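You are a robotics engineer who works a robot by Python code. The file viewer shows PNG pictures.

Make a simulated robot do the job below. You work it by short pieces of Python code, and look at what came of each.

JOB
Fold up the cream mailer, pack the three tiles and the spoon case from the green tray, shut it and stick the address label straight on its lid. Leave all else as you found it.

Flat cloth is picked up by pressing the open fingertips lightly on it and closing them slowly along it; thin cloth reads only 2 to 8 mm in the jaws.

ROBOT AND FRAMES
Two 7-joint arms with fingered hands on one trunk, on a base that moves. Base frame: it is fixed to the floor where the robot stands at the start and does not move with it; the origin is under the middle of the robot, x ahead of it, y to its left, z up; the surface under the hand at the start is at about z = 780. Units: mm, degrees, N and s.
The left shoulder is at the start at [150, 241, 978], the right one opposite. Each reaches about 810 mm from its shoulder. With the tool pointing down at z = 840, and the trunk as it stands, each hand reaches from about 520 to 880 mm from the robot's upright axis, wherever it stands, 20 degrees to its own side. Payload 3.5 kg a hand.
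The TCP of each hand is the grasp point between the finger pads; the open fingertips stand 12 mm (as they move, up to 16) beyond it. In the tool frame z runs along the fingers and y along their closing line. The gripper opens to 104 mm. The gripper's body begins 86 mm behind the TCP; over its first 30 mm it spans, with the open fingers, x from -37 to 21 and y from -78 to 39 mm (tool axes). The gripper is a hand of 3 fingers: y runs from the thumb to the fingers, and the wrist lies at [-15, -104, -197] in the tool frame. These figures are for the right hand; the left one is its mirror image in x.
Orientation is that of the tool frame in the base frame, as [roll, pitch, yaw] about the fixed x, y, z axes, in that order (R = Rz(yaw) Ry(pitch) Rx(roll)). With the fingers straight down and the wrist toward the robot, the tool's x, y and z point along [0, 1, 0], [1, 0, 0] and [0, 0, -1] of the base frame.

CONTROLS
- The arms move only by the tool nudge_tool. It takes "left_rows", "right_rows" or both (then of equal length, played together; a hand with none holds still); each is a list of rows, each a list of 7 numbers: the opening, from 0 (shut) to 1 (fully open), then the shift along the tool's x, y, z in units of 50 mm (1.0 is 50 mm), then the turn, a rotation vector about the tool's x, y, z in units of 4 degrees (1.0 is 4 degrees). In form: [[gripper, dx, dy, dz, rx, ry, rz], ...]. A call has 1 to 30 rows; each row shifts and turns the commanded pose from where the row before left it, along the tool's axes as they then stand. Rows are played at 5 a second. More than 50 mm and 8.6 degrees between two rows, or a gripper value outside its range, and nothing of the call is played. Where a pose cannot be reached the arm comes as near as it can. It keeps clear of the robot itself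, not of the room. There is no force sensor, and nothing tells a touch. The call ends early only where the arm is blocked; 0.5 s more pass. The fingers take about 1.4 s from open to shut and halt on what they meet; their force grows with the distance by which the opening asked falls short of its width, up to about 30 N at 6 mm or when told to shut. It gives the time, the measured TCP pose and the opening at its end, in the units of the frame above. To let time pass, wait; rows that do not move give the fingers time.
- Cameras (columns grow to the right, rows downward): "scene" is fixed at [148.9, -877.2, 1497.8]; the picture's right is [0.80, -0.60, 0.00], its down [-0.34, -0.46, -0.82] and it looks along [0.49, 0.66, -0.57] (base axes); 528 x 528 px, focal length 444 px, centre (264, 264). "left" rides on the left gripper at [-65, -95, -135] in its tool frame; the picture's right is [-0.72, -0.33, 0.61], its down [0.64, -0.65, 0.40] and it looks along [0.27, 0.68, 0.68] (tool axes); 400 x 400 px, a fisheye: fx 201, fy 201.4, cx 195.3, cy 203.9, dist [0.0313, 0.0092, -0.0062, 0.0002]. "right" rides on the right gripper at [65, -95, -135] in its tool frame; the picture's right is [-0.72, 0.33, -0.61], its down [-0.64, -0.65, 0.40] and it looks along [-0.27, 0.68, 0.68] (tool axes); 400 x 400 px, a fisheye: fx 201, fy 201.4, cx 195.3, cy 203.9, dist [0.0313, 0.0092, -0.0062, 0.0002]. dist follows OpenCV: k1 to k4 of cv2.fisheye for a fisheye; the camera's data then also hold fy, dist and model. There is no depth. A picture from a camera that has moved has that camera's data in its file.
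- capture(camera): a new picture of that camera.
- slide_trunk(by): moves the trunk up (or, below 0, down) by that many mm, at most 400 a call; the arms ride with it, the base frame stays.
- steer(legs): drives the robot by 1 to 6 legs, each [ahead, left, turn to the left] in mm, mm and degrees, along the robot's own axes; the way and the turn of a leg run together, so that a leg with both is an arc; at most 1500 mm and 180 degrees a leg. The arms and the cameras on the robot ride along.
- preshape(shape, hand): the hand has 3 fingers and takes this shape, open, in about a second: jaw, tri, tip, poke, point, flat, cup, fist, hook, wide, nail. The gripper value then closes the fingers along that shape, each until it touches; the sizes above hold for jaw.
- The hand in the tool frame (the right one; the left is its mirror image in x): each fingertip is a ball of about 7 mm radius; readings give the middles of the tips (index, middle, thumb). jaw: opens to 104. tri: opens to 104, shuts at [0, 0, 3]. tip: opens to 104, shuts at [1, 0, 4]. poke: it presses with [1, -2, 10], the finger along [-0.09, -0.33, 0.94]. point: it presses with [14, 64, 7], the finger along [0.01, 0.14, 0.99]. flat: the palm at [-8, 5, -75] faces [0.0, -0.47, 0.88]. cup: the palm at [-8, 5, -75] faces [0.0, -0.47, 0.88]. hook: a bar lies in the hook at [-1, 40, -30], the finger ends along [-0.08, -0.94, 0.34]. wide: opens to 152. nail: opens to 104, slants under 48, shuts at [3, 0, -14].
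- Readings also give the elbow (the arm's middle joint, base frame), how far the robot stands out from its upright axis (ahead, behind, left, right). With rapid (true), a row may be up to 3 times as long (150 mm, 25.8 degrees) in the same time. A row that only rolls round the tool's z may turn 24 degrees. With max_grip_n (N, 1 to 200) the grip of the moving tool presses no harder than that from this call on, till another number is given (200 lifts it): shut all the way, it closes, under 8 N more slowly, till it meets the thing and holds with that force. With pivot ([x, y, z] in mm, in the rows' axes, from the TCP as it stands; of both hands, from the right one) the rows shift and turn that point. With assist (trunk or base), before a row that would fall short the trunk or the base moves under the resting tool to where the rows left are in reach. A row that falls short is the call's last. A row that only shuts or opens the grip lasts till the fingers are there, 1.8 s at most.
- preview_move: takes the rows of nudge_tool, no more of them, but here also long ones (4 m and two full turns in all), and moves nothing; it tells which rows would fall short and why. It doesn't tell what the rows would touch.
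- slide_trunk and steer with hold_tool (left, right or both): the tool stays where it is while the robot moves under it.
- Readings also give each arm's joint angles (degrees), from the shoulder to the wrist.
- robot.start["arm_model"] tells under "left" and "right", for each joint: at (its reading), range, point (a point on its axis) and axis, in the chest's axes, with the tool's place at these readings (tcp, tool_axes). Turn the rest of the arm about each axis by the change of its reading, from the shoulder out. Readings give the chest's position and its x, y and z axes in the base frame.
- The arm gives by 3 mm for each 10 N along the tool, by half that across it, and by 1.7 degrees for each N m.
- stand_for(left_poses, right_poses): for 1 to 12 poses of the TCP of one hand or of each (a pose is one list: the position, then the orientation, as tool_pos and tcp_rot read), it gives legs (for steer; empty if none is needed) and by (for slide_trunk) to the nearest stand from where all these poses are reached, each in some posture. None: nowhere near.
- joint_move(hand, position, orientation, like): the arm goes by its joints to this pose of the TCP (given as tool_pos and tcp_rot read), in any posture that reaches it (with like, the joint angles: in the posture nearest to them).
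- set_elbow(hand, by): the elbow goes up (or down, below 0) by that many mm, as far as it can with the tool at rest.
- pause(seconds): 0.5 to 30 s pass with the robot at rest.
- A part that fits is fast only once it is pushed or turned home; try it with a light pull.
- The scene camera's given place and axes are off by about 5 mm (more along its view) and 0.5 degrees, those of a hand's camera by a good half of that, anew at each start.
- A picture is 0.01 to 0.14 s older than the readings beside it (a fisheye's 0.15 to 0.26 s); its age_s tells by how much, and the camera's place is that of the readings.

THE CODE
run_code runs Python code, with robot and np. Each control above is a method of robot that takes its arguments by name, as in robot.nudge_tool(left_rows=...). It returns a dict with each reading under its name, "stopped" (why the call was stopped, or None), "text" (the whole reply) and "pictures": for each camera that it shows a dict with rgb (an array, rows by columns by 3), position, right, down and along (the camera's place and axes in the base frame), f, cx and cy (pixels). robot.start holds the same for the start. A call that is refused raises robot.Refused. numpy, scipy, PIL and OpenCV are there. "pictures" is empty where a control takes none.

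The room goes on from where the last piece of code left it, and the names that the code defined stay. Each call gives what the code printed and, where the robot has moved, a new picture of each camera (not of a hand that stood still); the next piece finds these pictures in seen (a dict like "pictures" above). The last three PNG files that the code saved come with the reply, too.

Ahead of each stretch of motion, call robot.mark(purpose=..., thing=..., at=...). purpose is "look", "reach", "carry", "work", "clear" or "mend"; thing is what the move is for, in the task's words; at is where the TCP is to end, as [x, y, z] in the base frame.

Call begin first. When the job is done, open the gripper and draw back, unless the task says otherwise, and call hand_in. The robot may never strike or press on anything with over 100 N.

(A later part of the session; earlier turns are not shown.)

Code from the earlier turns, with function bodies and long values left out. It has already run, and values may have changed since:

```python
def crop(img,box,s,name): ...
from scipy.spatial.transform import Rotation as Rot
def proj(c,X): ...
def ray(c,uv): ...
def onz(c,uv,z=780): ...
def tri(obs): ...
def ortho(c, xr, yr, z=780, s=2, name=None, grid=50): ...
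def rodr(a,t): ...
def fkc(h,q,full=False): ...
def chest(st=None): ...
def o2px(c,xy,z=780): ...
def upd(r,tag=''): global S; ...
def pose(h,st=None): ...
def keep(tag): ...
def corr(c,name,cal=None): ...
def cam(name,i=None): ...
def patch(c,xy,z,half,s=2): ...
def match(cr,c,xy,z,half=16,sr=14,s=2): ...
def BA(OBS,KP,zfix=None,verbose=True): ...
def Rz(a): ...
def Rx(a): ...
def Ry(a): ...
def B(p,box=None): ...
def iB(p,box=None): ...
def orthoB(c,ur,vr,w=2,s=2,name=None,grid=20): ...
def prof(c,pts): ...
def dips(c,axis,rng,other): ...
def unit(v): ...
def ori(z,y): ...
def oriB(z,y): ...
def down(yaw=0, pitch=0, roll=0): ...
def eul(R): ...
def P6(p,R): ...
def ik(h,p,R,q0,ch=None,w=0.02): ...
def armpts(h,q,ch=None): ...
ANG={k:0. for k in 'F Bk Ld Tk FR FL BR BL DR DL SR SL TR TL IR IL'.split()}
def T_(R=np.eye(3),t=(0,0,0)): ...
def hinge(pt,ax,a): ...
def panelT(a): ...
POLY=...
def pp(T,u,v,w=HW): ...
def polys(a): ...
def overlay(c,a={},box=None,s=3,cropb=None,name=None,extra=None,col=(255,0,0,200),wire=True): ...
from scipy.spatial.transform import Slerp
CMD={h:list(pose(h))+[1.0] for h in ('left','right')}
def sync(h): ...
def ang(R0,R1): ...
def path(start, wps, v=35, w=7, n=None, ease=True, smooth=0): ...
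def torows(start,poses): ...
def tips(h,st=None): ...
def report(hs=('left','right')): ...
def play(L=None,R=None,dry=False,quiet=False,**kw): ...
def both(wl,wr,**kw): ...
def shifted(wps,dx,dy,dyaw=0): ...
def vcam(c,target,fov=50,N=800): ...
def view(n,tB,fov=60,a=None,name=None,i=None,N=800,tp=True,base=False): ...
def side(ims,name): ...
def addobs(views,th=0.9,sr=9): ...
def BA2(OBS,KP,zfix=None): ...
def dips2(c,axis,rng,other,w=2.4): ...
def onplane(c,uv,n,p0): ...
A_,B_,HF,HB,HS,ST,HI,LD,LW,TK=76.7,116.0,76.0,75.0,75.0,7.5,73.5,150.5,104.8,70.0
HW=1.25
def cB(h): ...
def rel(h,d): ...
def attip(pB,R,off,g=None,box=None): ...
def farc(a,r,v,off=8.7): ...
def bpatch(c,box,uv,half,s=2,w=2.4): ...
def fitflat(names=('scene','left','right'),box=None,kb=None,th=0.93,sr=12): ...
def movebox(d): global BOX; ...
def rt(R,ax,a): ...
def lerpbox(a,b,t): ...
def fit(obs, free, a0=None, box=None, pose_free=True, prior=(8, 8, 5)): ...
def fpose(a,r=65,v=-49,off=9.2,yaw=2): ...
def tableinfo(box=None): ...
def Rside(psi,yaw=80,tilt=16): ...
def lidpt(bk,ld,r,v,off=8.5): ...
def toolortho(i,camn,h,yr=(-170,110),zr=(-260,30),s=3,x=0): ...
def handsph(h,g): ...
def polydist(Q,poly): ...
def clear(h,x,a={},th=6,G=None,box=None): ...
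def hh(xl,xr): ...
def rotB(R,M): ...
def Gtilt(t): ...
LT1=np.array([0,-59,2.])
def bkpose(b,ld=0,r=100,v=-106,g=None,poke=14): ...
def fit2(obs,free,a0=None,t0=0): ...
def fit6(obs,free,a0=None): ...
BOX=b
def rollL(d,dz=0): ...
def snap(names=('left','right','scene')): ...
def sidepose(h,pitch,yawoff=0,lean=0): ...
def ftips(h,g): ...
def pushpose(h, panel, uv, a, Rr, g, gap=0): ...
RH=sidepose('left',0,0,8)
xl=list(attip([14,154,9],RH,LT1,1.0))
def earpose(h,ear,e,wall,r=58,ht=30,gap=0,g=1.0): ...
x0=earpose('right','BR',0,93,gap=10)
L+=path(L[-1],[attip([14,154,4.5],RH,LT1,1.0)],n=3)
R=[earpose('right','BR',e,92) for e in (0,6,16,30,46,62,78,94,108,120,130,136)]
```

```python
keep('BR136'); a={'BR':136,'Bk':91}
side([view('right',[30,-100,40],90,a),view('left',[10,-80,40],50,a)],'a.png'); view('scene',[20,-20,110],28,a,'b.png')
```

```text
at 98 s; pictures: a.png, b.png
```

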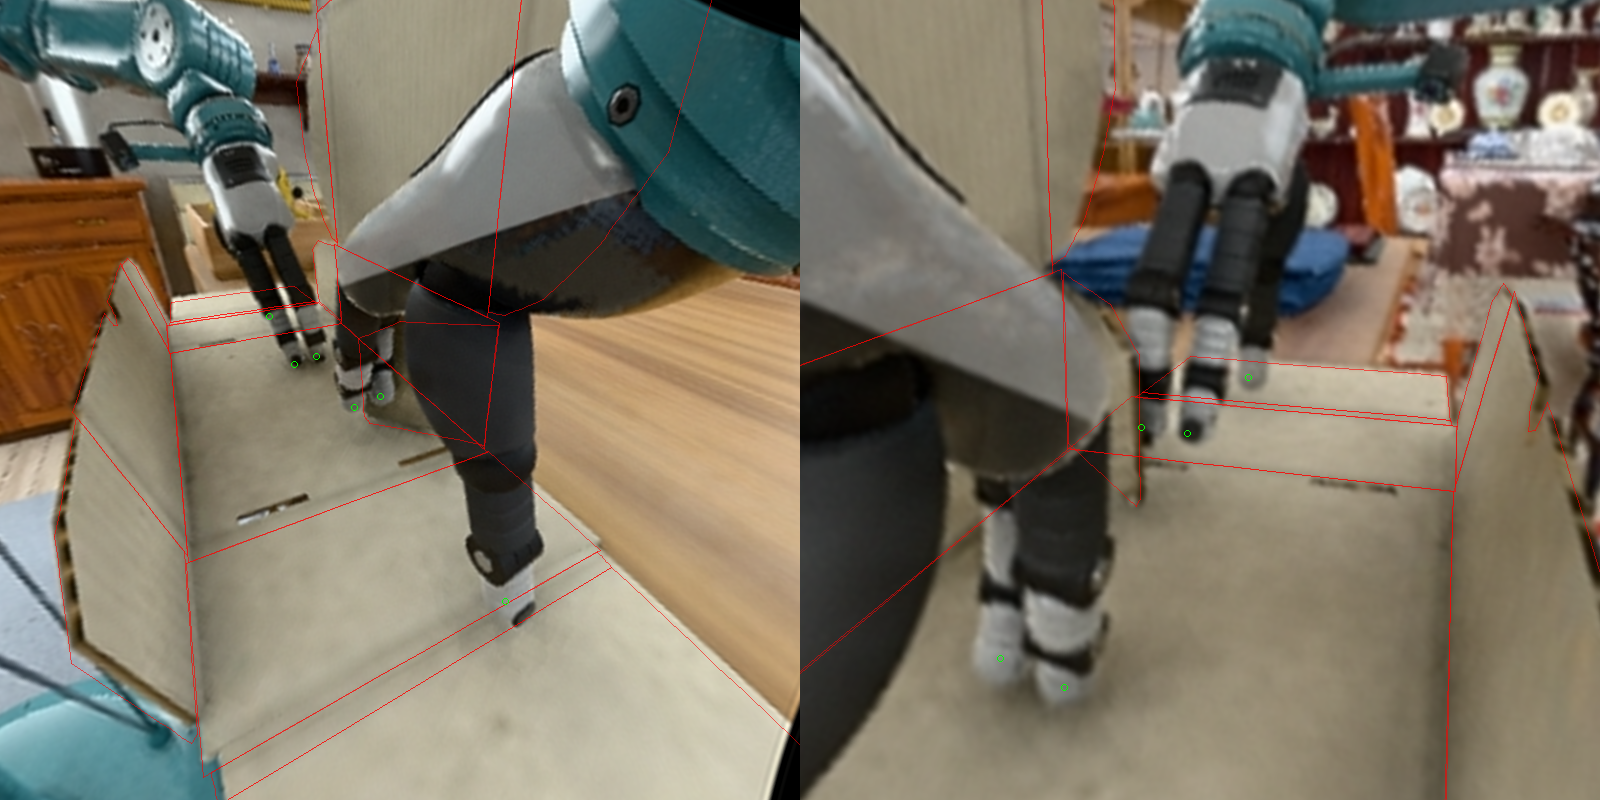

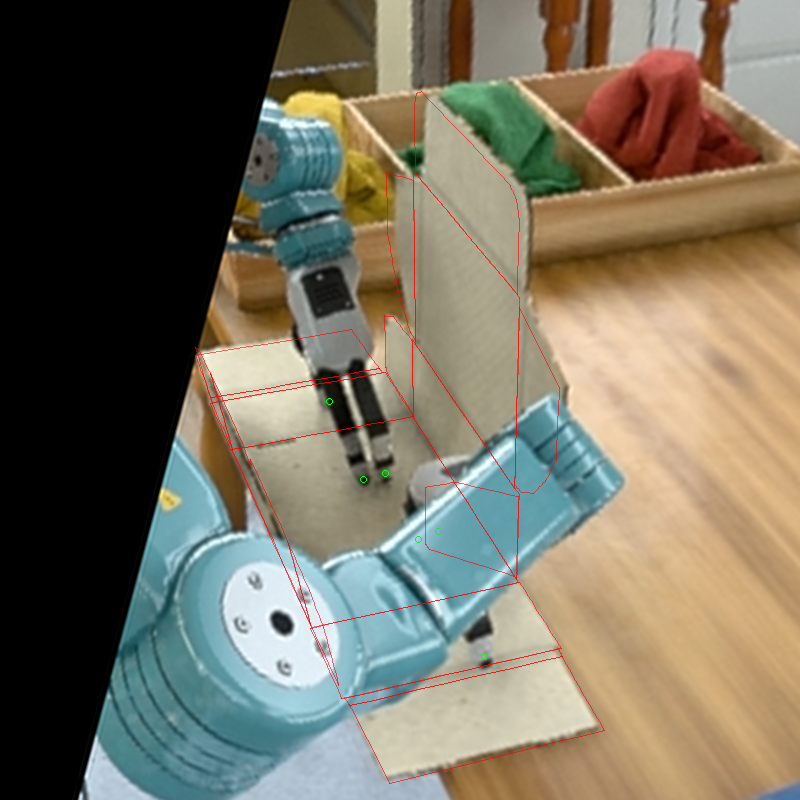

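```python
ANG.update(Bk=89,BR=92)
x0=earpose('right','FR',0,80,gap=9)
R=[earpose('right','BR',e,90) for e in (131,118,103,88)]
R+=path(R[-1],[(B([0,-235,32]),sidepose('right',5,0,0)),(B([-55,-268,34]),),(x0[0]+Rz(BOX['yaw'])@[-2,-32,2],x0[1]),x0],v=28,smooth=1)
print([clear('right',x,th=4) for x in R[4:]])
robot.mark(purpose='reach',thing='cream mailer front right ear',at=list(R[-1][0]))
play(None,R); snap(('left',))
```

```text
['', '', '', '', '', '', 'FR:middle[z-20]3', '', '']
["right joints allow a turn about the tool's z of: [10.0, -210.0]"]
right B [-110.1 -230.    27.4] err [-0.2  0.7  0.1] rot [ 0.1 -0.2 -0.3] w 103.3 q [8, 79, -47, 124, 90, -32, -70]
   tips tool [[5.3, 59.0, 3.7], [-10.8, 59.5, 3.0], [-0.1, -59.9, 1.3]] B [[-115.0, -170.9, 26.2], [-99.1, -170.5, 29.0], [-109.7, -289.8, 22.9]]
at 102 s; pictures: scene, right
```

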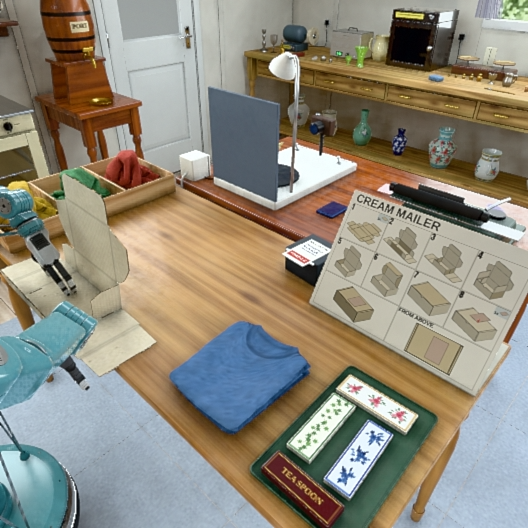

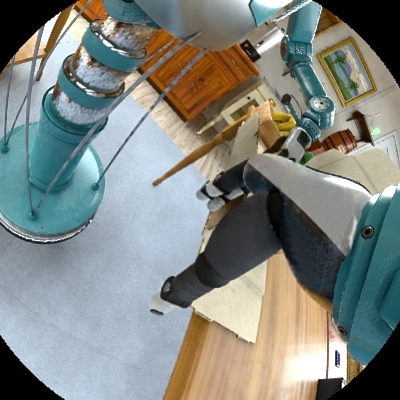

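```python
keep('BR rel')
side([view('right',[0,-120,40],70,{}),view('left',[0,-80,40],50,{})],'a.png'); view('scene',[20,-20,110],28,{},'b.png')
```

```text
at 102 s; pictures: a.png, b.png
```

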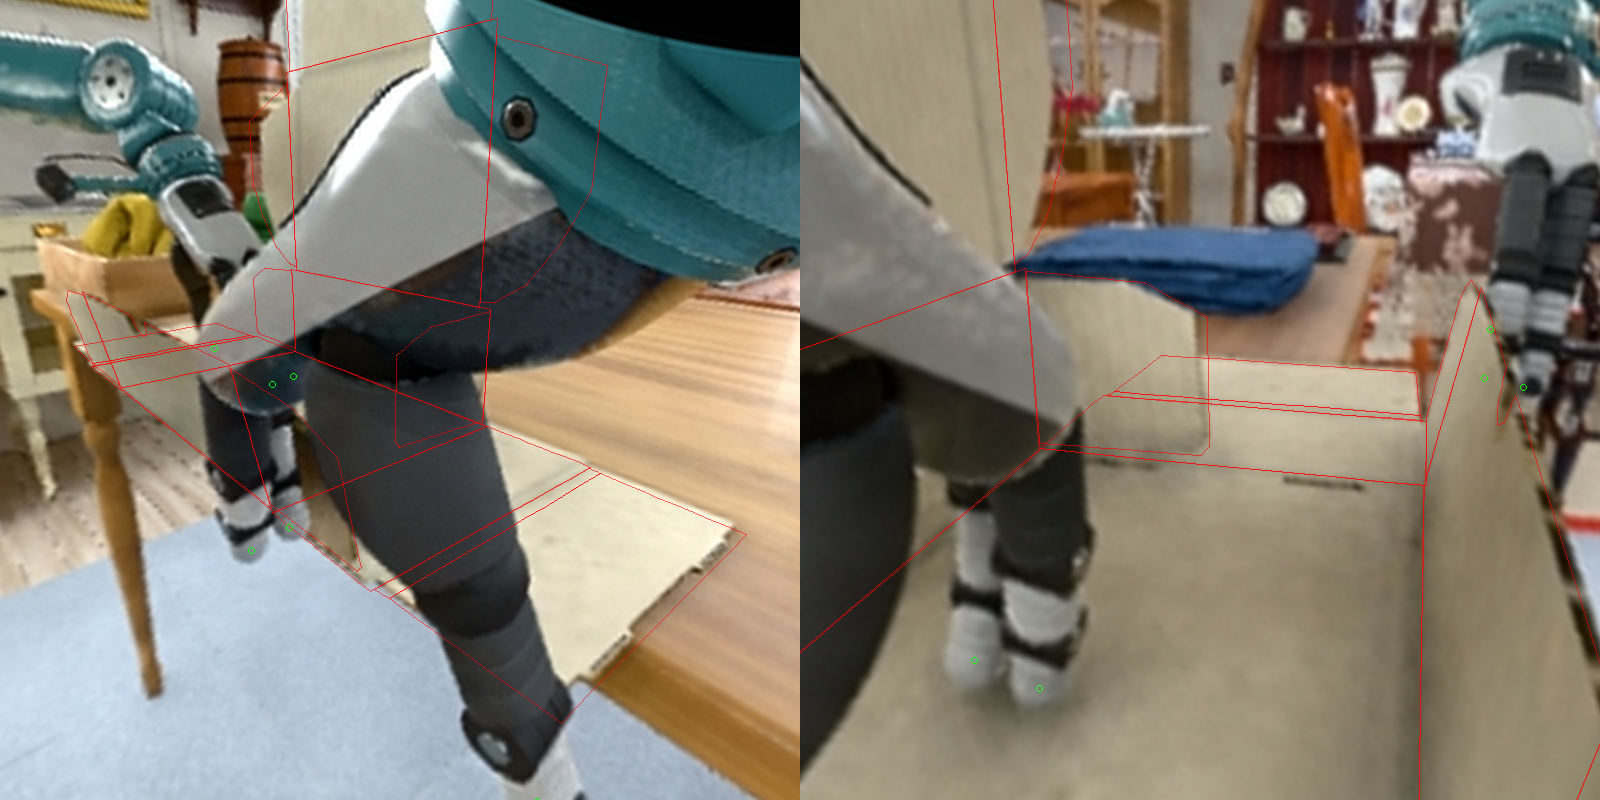

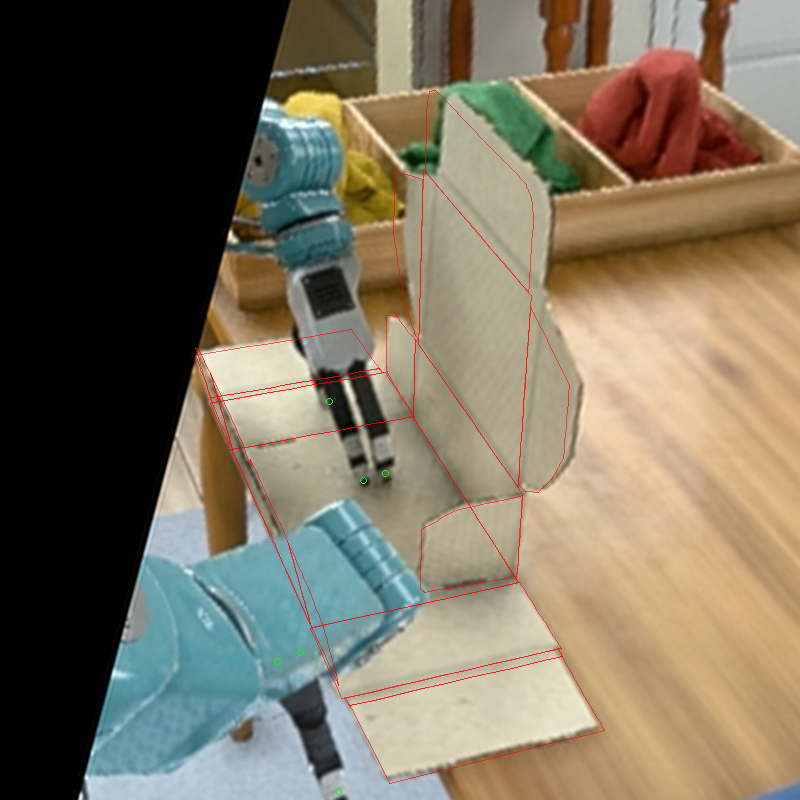

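```python
ANG.update(Bk=87,BR=92)
R=[earpose('right','FR',e,w_) for e,w_ in ((0,81),(3,86),(12,90),(28,91),(45,91),(62,91),(78,90),(94,90),(108,89),(120,88),(130,88),(136,87))]
robot.mark(purpose='work',thing='cream mailer front right ear',at=list(R[-1][0]))
play(None,R); snap(('left',)); report(('left',))
```

```text
["right joints allow a turn about the tool's z of: [150.0, -160.0]"]
right B [ -27.1 -136.5   27.7] err [-0.7  0.  -0.9] rot [ 0.2 -0.3  0. ] w 101.2 q [30, 52, -51, 106, 90, -55, -59]
   tips tool [[6.9, 58.1, 2.0], [-11.1, 60.1, 3.9], [-0.1, -59.9, 1.3]] B [[-33.8, -78.7, 34.2], [-15.9, -76.5, 31.8], [-27.4, -195.7, 18.0]]
left B [15.4 93.7 10. ] err [ 1.9 -1.   3.5] rot [-0.5 -0.6  0. ] w 91.3 q [52, 38, -78, 100, 70, -45, -41]
   tips tool [[-6.7, 58.0, 4.2], [10.8, 59.7, 3.4], [-0.7, -55.6, 0.8]] B [[9.5, 35.6, 5.5], [26.7, 34.0, 8.9], [14.8, 149.3, 8.5]]
at 105 s; pictures: scene, right
```

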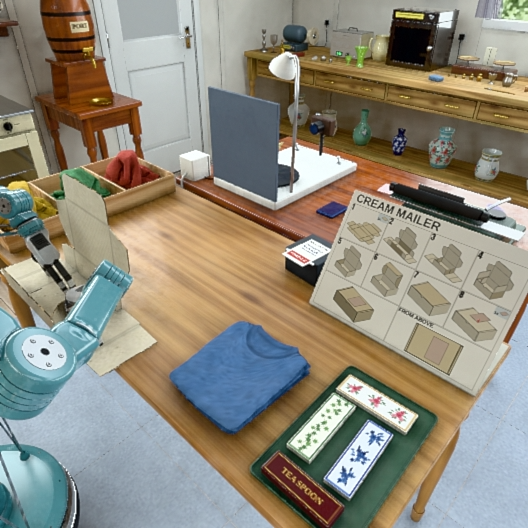

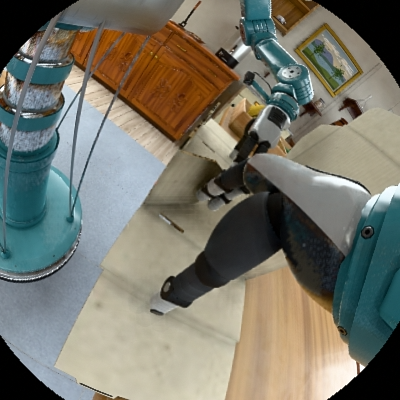

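```python
keep('FR136'); a={'FR':136,'F':87}
side([view('right',[-50,-90,40],80,a),view('left',[-30,-80,40],50,a)],'a.png')
```

```text
at 105 s; pictures: a.png
```

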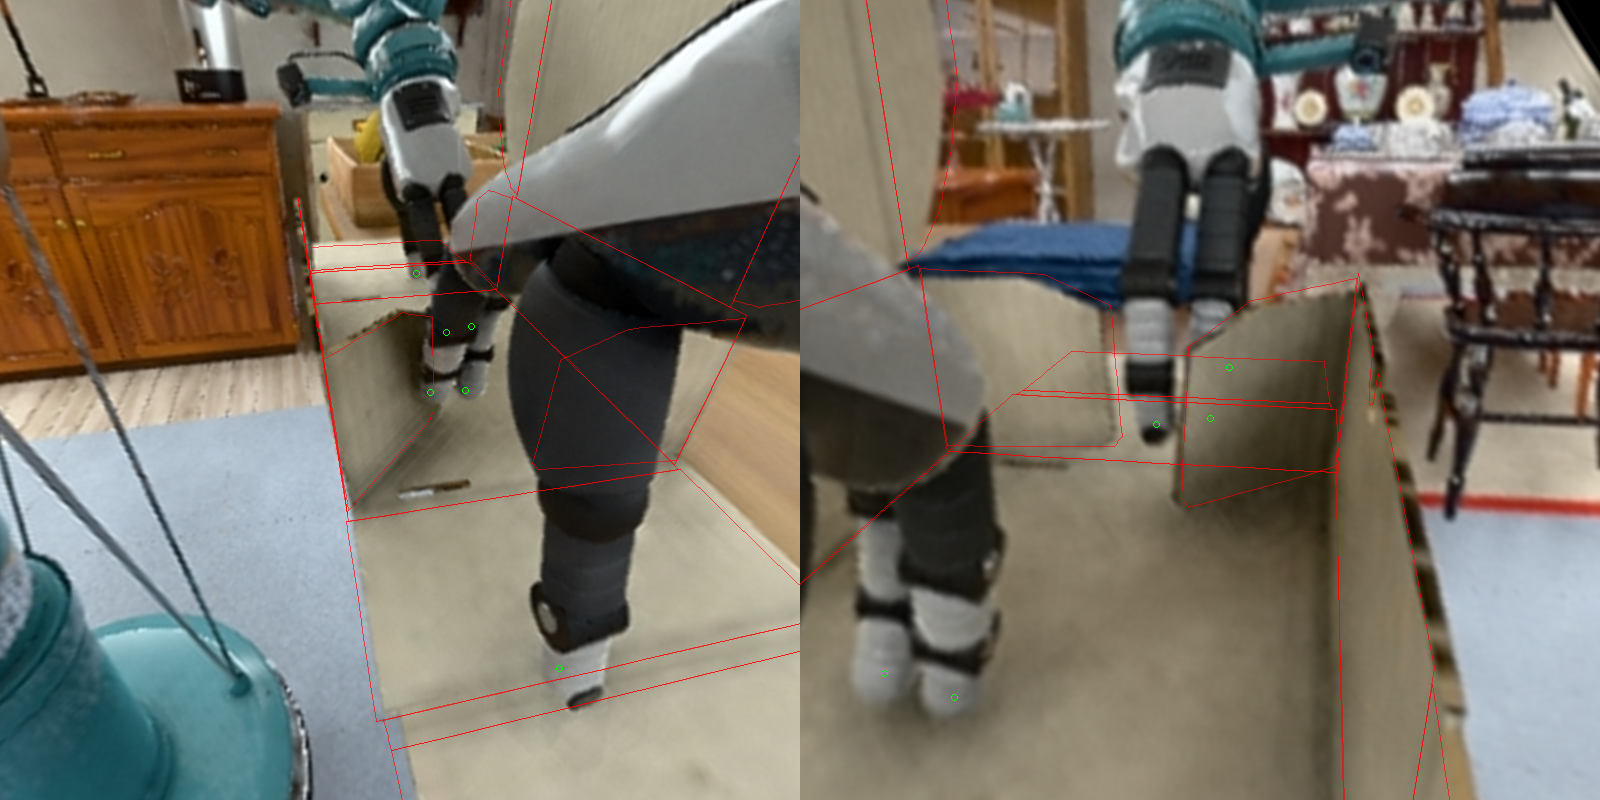

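```python
ANG.update(F=85,FR=92)
Rn=sidepose('right',5,0,6)
xn=pushpose('right','F',(-A_-48,-98),{'F':84},Rn,0.8,gap=9)
R=[earpose('right','FR',e,86) for e in (131,118,103,88)]
R+=path(R[-1],[(B([-45,-205,36]),),(B([-100,-200,44]),Rn,0.85),xn],v=26,smooth=1)
print([clear('right',x,th=4) for x in R[4:]])
robot.mark(purpose='reach',thing='cream mailer front wall',at=list(R[-1][0]))
play(None,R); snap(('left',))
```

```text
['', '', '', '', '', '', '']
["right joints allow a turn about the tool's z of: [100.0, -200.0]"]
right B [-110.8 -145.6   45.5] err [-1.1  1.  -0.3] rot [ 0.1 -0.2 -0.2] w 85.6 q [14, 66, -49, 130, 69, -42, -45]
   tips tool [[6.1, 49.2, 4.6], [-11.1, 48.6, 4.4], [0.1, -49.3, 2.7]] B [[-116.7, -96.1, 44.6], [-99.6, -96.8, 46.6], [-110.3, -194.4, 38.5]]
at 109 s; pictures: scene, right
```

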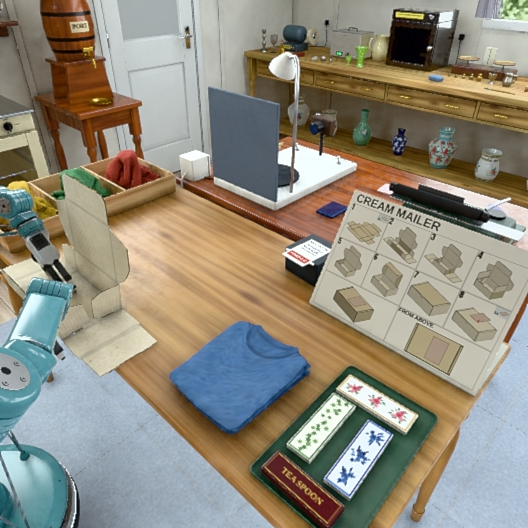

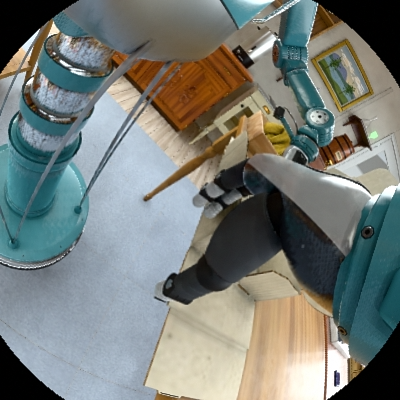

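```python
keep('FR rel')
side([view('left',[-30,-80,40],45,{}),view('left',[-50,100,30],80,{})],'a.png'); view('scene',[0,-60,50],20,{},'b.png')
```

```text
at 109 s; pictures: a.png, b.png
```

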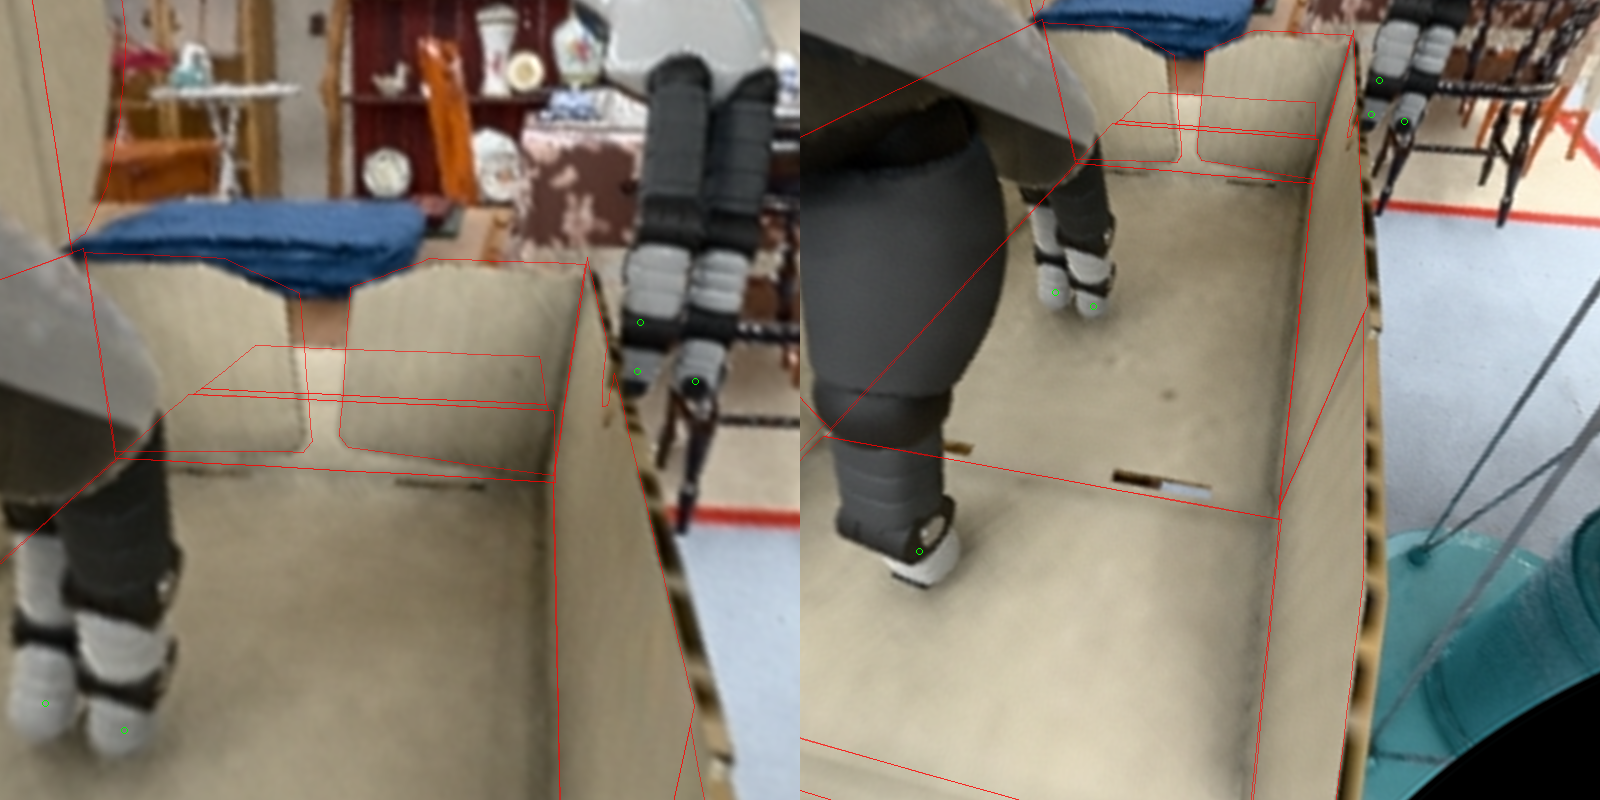

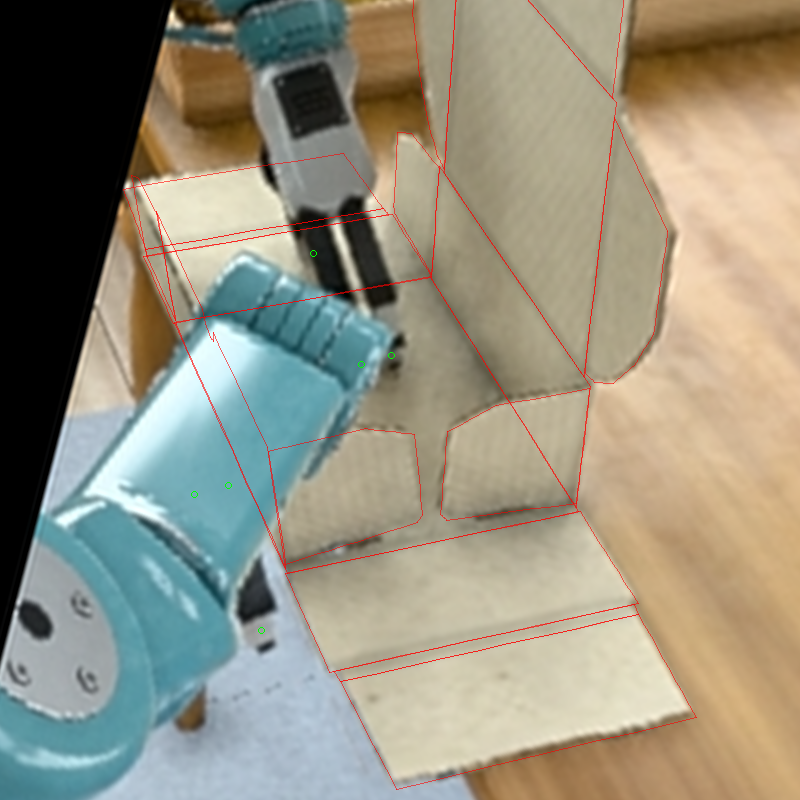

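```python
ANG.update(F=88,Bk=86.5)
def slerp(R0,R1,t): return Slerp([0,1],Rot.from_matrix([R0,R1]))(float(np.clip(t,0,1))).as_matrix()
def touch(h,panel,uv,a,Rr,g,gap=0,parts=('index','middle'),zmin=-45):
    # place the fingertips over a panel point, then back off along its normal until the fingers just touch
    T=panelT(a)[panel]; n=T[:3,2]; x=list(attip(pp(T,uv[0],uv[1],HW-30),Rr,ftips(h,g).mean(0),g))
    Pn,Rn_,Nn=handsph(h,g); m=np.isin(Nn,parts)&(Pn[:,2]>zmin); nW=Rz(BOX['yaw'])@n
    for _ in range(30):
        Q=(iB(Pn[m]@Rr.T+x[0])-T[:3,3])@T[:3,:3]; d=(polydist(Q,POLY[panel])-Rn_[m]).min()-gap
        if abs(d)<0.1: break
        x[0]=x[0]+nW*d*0.8
    return x
def Rside2(h,yaw=50,tilt=15):
    s=-1 if h=='right' else 1; y,t=np.radians([yaw,tilt]); return oriB([np.cos(y)*np.cos(t),-s*np.sin(y)*np.cos(t),-np.sin(t)],[np.sin(y),s*np.cos(y),0])
def liftpose(h,al,gap=0):
    s=-1 if h=='right' else 1; n='R' if s<0 else 'L'
    Rr=slerp(Rside2(h),sidepose(h,50),(al-8)/77); g=np.interp(al,[15,85],[0.03,0.58])
    return touch(h,'I'+n,(np.interp(al,[15,70],[-59,-12]),s*np.interp(al,[0,88],[250,254])),{'S'+n:al},Rr,g,gap)
def rollang(n,d): 
    t1=min(d,90) if d<=90 else 90; return {'S'+n:90,'T'+n:t1,'I'+n:d-t1}
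def rollpose(h,d,r=55,u=-12,squeeze=0):
    s=-1 if h=='right' else 1; n='R' if s<0 else 'L'; a=rollang(n,d)
    Rr=sidepose(h,np.interp(d,[0,45,90,120,180],[50,32,16,7,0])); g=0.58
    for _ in range(4):
        x=touch(h,'I'+n,(u,s*(199.3+r)),a,Rr,g,zmin=-20)
        if d<100: break
        th=iB(x[0]+x[1]@[0,-(7+52*g),3]); g=float(np.clip(g-(s*th[1]-(B_+8.75-squeeze))/104,0,1))
    return x
for al in (0,10,20,35,50,65,80,90):
    x=liftpose('right',al); print(al,iB(x[0]).round(0),round(x[2],2),clear('right',x,{'SR':al},th=4))
for d in (0,20,45,70,90,105,120,135,150,165,180):
    x=rollpose('right',d); print(d,iB(x[0]).round(0),round(x[2],2),clear('right',x,rollang('R',d),th=4),hh(CMD['left'],x))
```

```text
0 [ -67. -247.  -19.] 0.03 IR:index[z-18]0
10 [ -68. -249.    9.] 0.03 IR:index[z-18]0
20 [ -66. -246.   31.] 0.07 IR:index[z-12]0
35 [ -58. -235.   61.] 0.19 IR:index[z4]0
50 [ -48. -219.   83.] 0.3 IR:index[z4]0
65 [ -32. -198.  100.] 0.42 IR:index[z4]0
80 [ -19. -172.  110.] 0.54 IR:index[z4]0 IR:middle[z4]1
90 [ -15. -151.  113.] 0.58 IR:index[z4]0 IR:middle[z4]0
0 [ -15. -151.  113.] 0.58 IR:index[z4]0 IR:middle[z4]0 middle-middle 164
20 [ -14. -132.  117.] 0.58 IR:index[z4]0 IR:middle[z4]0 middle-middle 144
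45 [ -14. -111.  111.] 0.58 IR:index[z4]1 IR:middle[z4]0 middle-middle 117
70 [-14. -95.  95.] 0.58 IR:index[z4]1 IR:middle[z4]0 SR:thumb[z3]3 middle-middle 92
90 [-15. -89.  78.] 0.58 IR:index[z4]1 IR:middle[z4]0 SR:thumb[z3]-0 middle-middle 77
105 [-14. -89.  66.] 0.57 IR:index[z4]0 IR:middle[z4]0 SR:thumb[z3]0 middle-middle 71
120 [-15. -91.  55.] 0.53 IR:index[z4]0 IR:middle[z4]0 SR:thumb[z3]0 middle-middle 68
135 [-14. -94.  44.] 0.46 IR:index[z4]0 IR:middle[z4]0 SR:thumb[z3]0 middle-middle 69
150 [-15. -99.  34.] 0.36 IR:index[z4]0 IR:middle[z4]0 SR:thumb[z3]0 middle-middle 71
165 [ -14. -105.   28.] 0.24 IR:index[z4]0 IR:middle[z4]0 SR:thumb[z3]0 middle-middle 76
180 [ -15. -112.   24.] 0.1 FR:index[z4]3 FR:middle[z4]3 IR:index[z4]0 IR:middle[z4]0 SR:thumb[z3]-0 middle-middle 84
at 109 s; pictures: none, as the robot has not moved
```

```python
xa=pushpose('right','F',(-A_-48,-98),{'F':93},Rn,0.8)
N=path(CMD['right'],[xa],n=4)
l0=liftpose('right',0,gap=8)
R=path(N[-1],[(xa[0]+Rz(BOX['yaw'])@[-20,-4,0],),(B([-125,-215,15]),slerp(Rn,l0[1],0.6),0.4),(B([-108,-258,-26]),l0[1],0.03),l0],v=26,w=7.5,smooth=1)
print([clear('right',x,th=5) for x in R])
SW=[liftpose('right',al) for al in (1,6,14,23,32,41,50,59,68,76,83,88)]
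print(max(ang(a[1],b[1]) for a,b in zip(SW,SW[1:])),ang(SW[0][1],SW[-1][1]))
r=play(None,N+R+SW+[rollpose('right',d) for d in (30,60,90,135,180)],dry=True)
if r['text'].startswith('every row'):
    robot.mark(purpose='work',thing='cream mailer front wall',at=list(xa[0])); play(None,N,quiet=True)
    robot.mark(purpose='reach',thing='cream mailer right side wall',at=list(l0[0])); play(None,R); snap(('left',))
```

```text
['', '', '', '', '', '', '', '', '', '', '', '', '', '', '', '', '', '', '', '', '', '', '']
13.445663167708169 115.03511821261418
preview 44 rows: every row is in reach
right fingertips at the last pose, as now bent (base frame): [[262.0, 33.0, 802.0], [279.0, 36.0, 802.0], [285.0, -64.0, 803.0]]
["right joints allow a turn about the tool's z of: [110.0, -230.0]"]
["right joints allow a turn about the tool's z of: [220.0, -130.0]"]
right B [ -68.7 -246.6  -27.5] err [-1.3 -0.   0.2] rot [ 0.  -0.2  0. ] w 3.9 q [-32, 7, 12, 90, 145, -32, -59]
   tips tool [[6.5, 4.9, 3.3], [-10.8, 4.5, 2.6], [0.6, -3.3, 0.5]] B [[-61.8, -246.0, -22.1], [-65.4, -249.7, -38.6], [-70.8, -244.0, -27.1]]
at 117 s; pictures: scene, right
```

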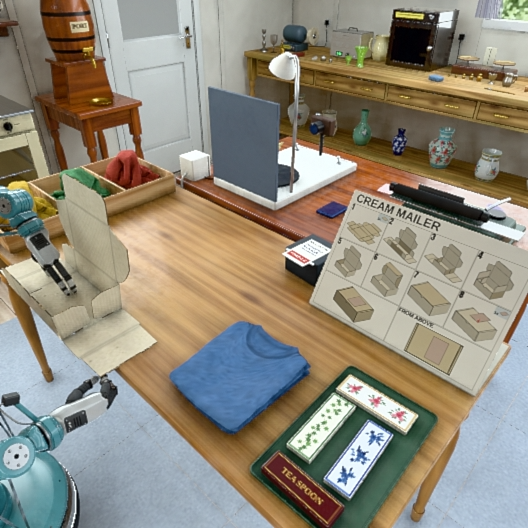

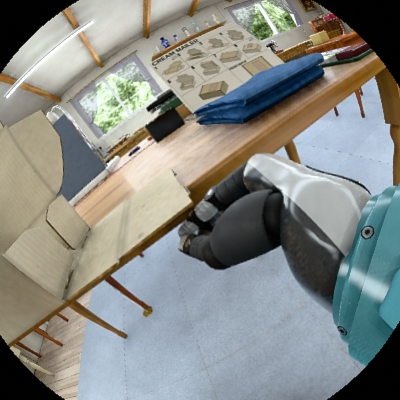

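```python
keep('underSR')
side([view('left',[-30,-80,40],45,{}),view('right',[-40,-200,10],90,{})],'a.png'); view('scene',[0,-120,40],22,{},'b.png')
```

```text
at 117 s; pictures: a.png, b.png
```

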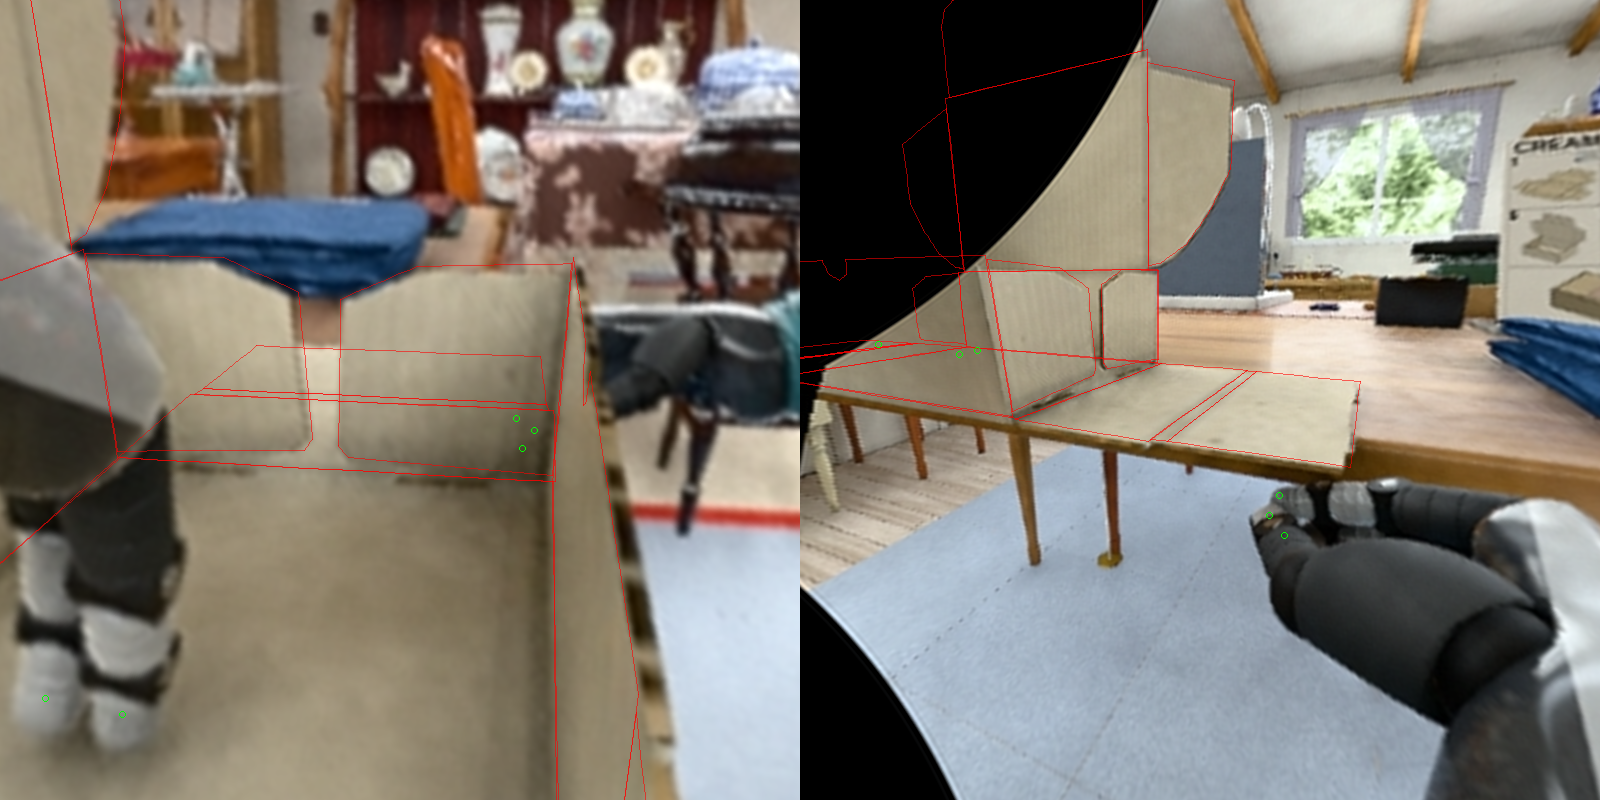

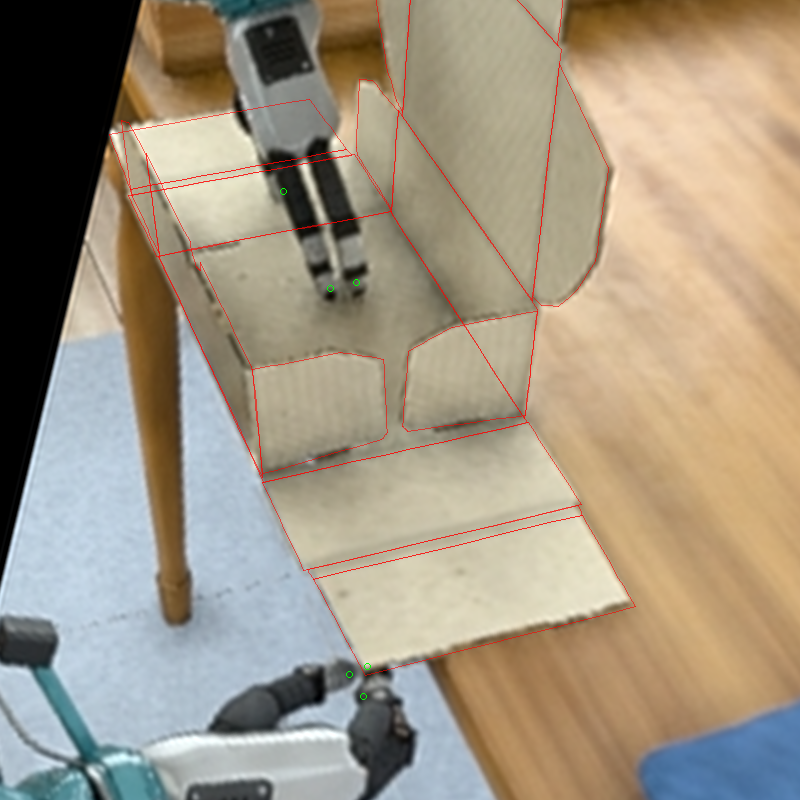

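```python
R=path(CMD['right'],SW,v=20,w=7.6)
L=[[rel('left',[0,0,-1.5])]+CMD['left'][1:]]
robot.mark(purpose='work',thing='cream mailer right side wall',at=list(R[-1][0]))
play(L,R); snap(('left',))
```

```text
["left joints allow a turn about the tool's z of: [180.0, -130.0]", "right joints allow a turn about the tool's z of: [70.0, -110.0]"]
left B [15.6 93.4 11.6] err [ 2.1 -1.2  6.6] rot [-0.5 -0.5 -0.1] w 89.4 q [52, 38, -78, 100, 70, -45, -41]
   tips tool [[-5.9, 58.8, 2.4], [10.8, 59.7, 3.4], [-0.7, -55.2, 0.7]] B [[10.1, 34.6, 9.0], [26.7, 33.7, 10.4], [15.1, 148.6, 10.2]]
right B [ -15.4 -154.9  112.6] err [-1.1  1.  -0.2] rot [ 0.  -0.1 -0.2] w 60.9 q [8, 32, -3, 90, 119, -86, -90]
   tips tool [[6.3, 38.5, 4.1], [-11.5, 36.7, 4.1], [-0.3, -38.2, 2.8]] B [[-21.6, -127.0, 139.4], [-3.8, -128.2, 138.1], [-15.1, -177.3, 81.5]]
at 122 s; pictures: scene, right
```

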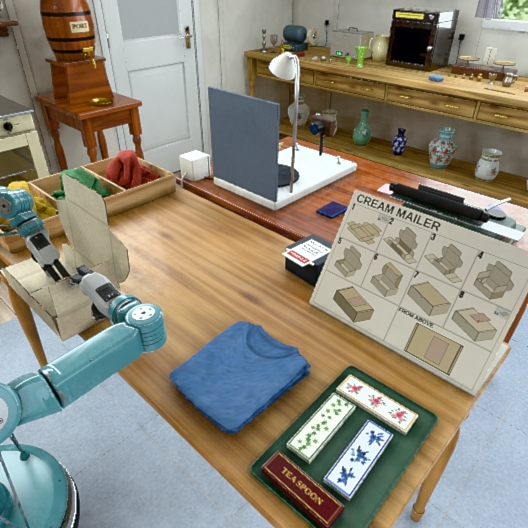

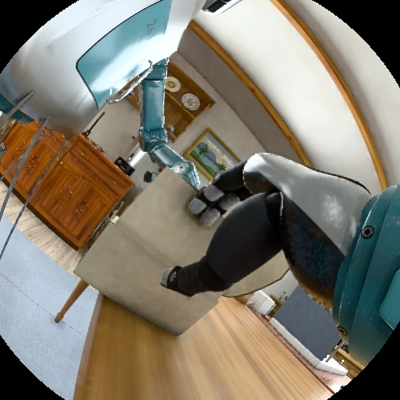

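```python
keep('SR88'); a={'SR':88}
side([view('left',[-10,-110,70],45,a),view('right',[0,-116,70],100,a)],'a.png'); view('scene',[0,-100,80],22,a,'b.png')
```

```text
at 122 s; pictures: a.png, b.png
```

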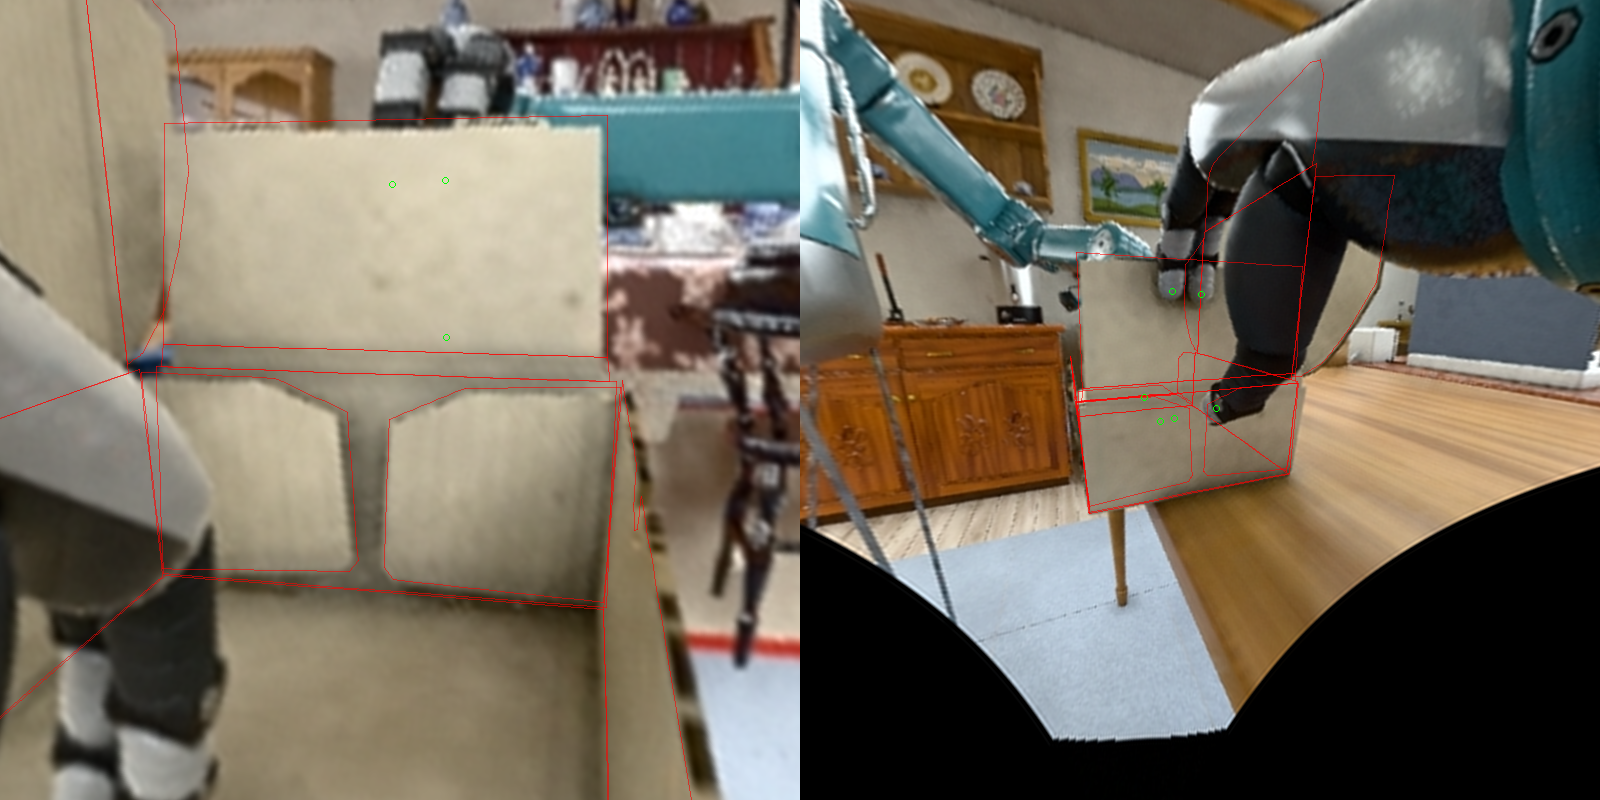

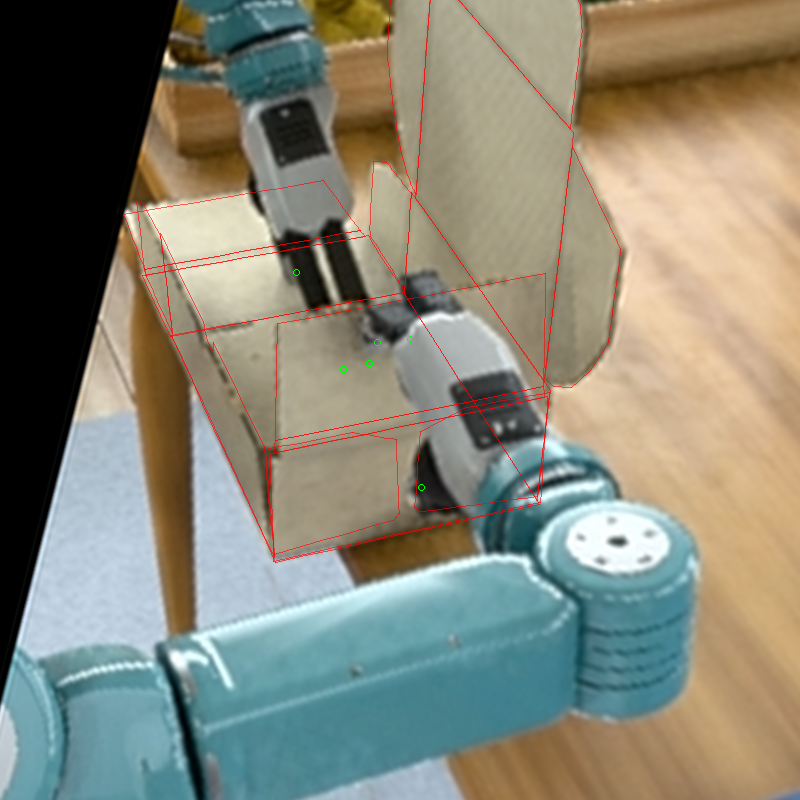

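```python
R=path(CMD['right'],[rollpose('right',d) for d in (0,15,30,45,60,75,90)],v=13,w=7)
robot.mark(purpose='work',thing='cream mailer right side wall',at=list(R[-1][0]))
play(None,R); snap(('left',)); report(('left',))
```

```text
["right joints allow a turn about the tool's z of: [100.0, -170.0]"]
right B [-15.6 -88.4  78.4] err [-1.3  0.9  0.3] rot [ 0.3 -0.   0.1] w 59.8 q [17, 34, -23, 110, 81, -73, -58]
   tips tool [[6.0, 36.5, 3.9], [-11.5, 36.7, 4.1], [-0.3, -38.2, 2.8]] B [[-21.7, -52.3, 84.9], [-4.2, -52.0, 84.8], [-15.2, -124.3, 65.0]]
left B [14.3 93.6 10.4] err [ 0.8 -1.3  5.4] rot [-0.5 -0.5 -0.1] w 91.2 q [52, 38, -78, 100, 70, -45, -41]
   tips tool [[-5.9, 58.8, 2.4], [10.8, 59.7, 3.4], [0.2, -54.8, 2.2]] B [[8.8, 34.7, 7.8], [25.4, 33.8, 9.2], [14.9, 148.3, 7.7]]
at 124 s; pictures: scene, right
```

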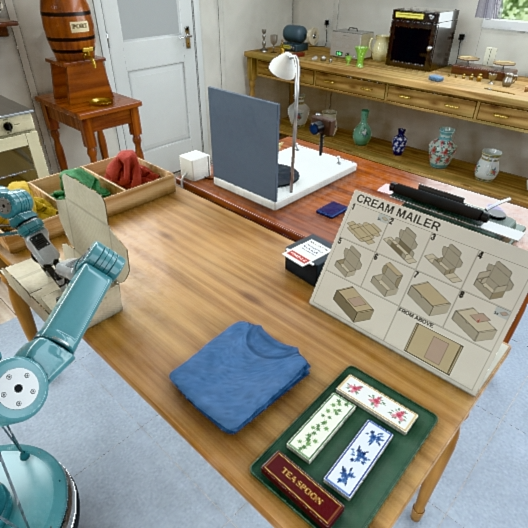

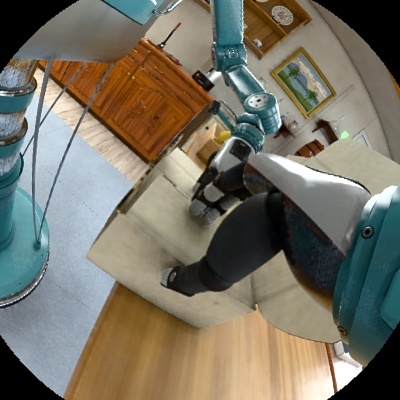

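```python
keep('roll90'); a=rollang('R',90)
side([view('left',[-10,-100,60],40,a),view('right',[-20,-100,60],70,a)],'a.png'); side([view('left',[-10,-100,60],40),view('right',[-20,-100,60],70)],'b.png')
```

```text
at 124 s; pictures: a.png, b.png
```

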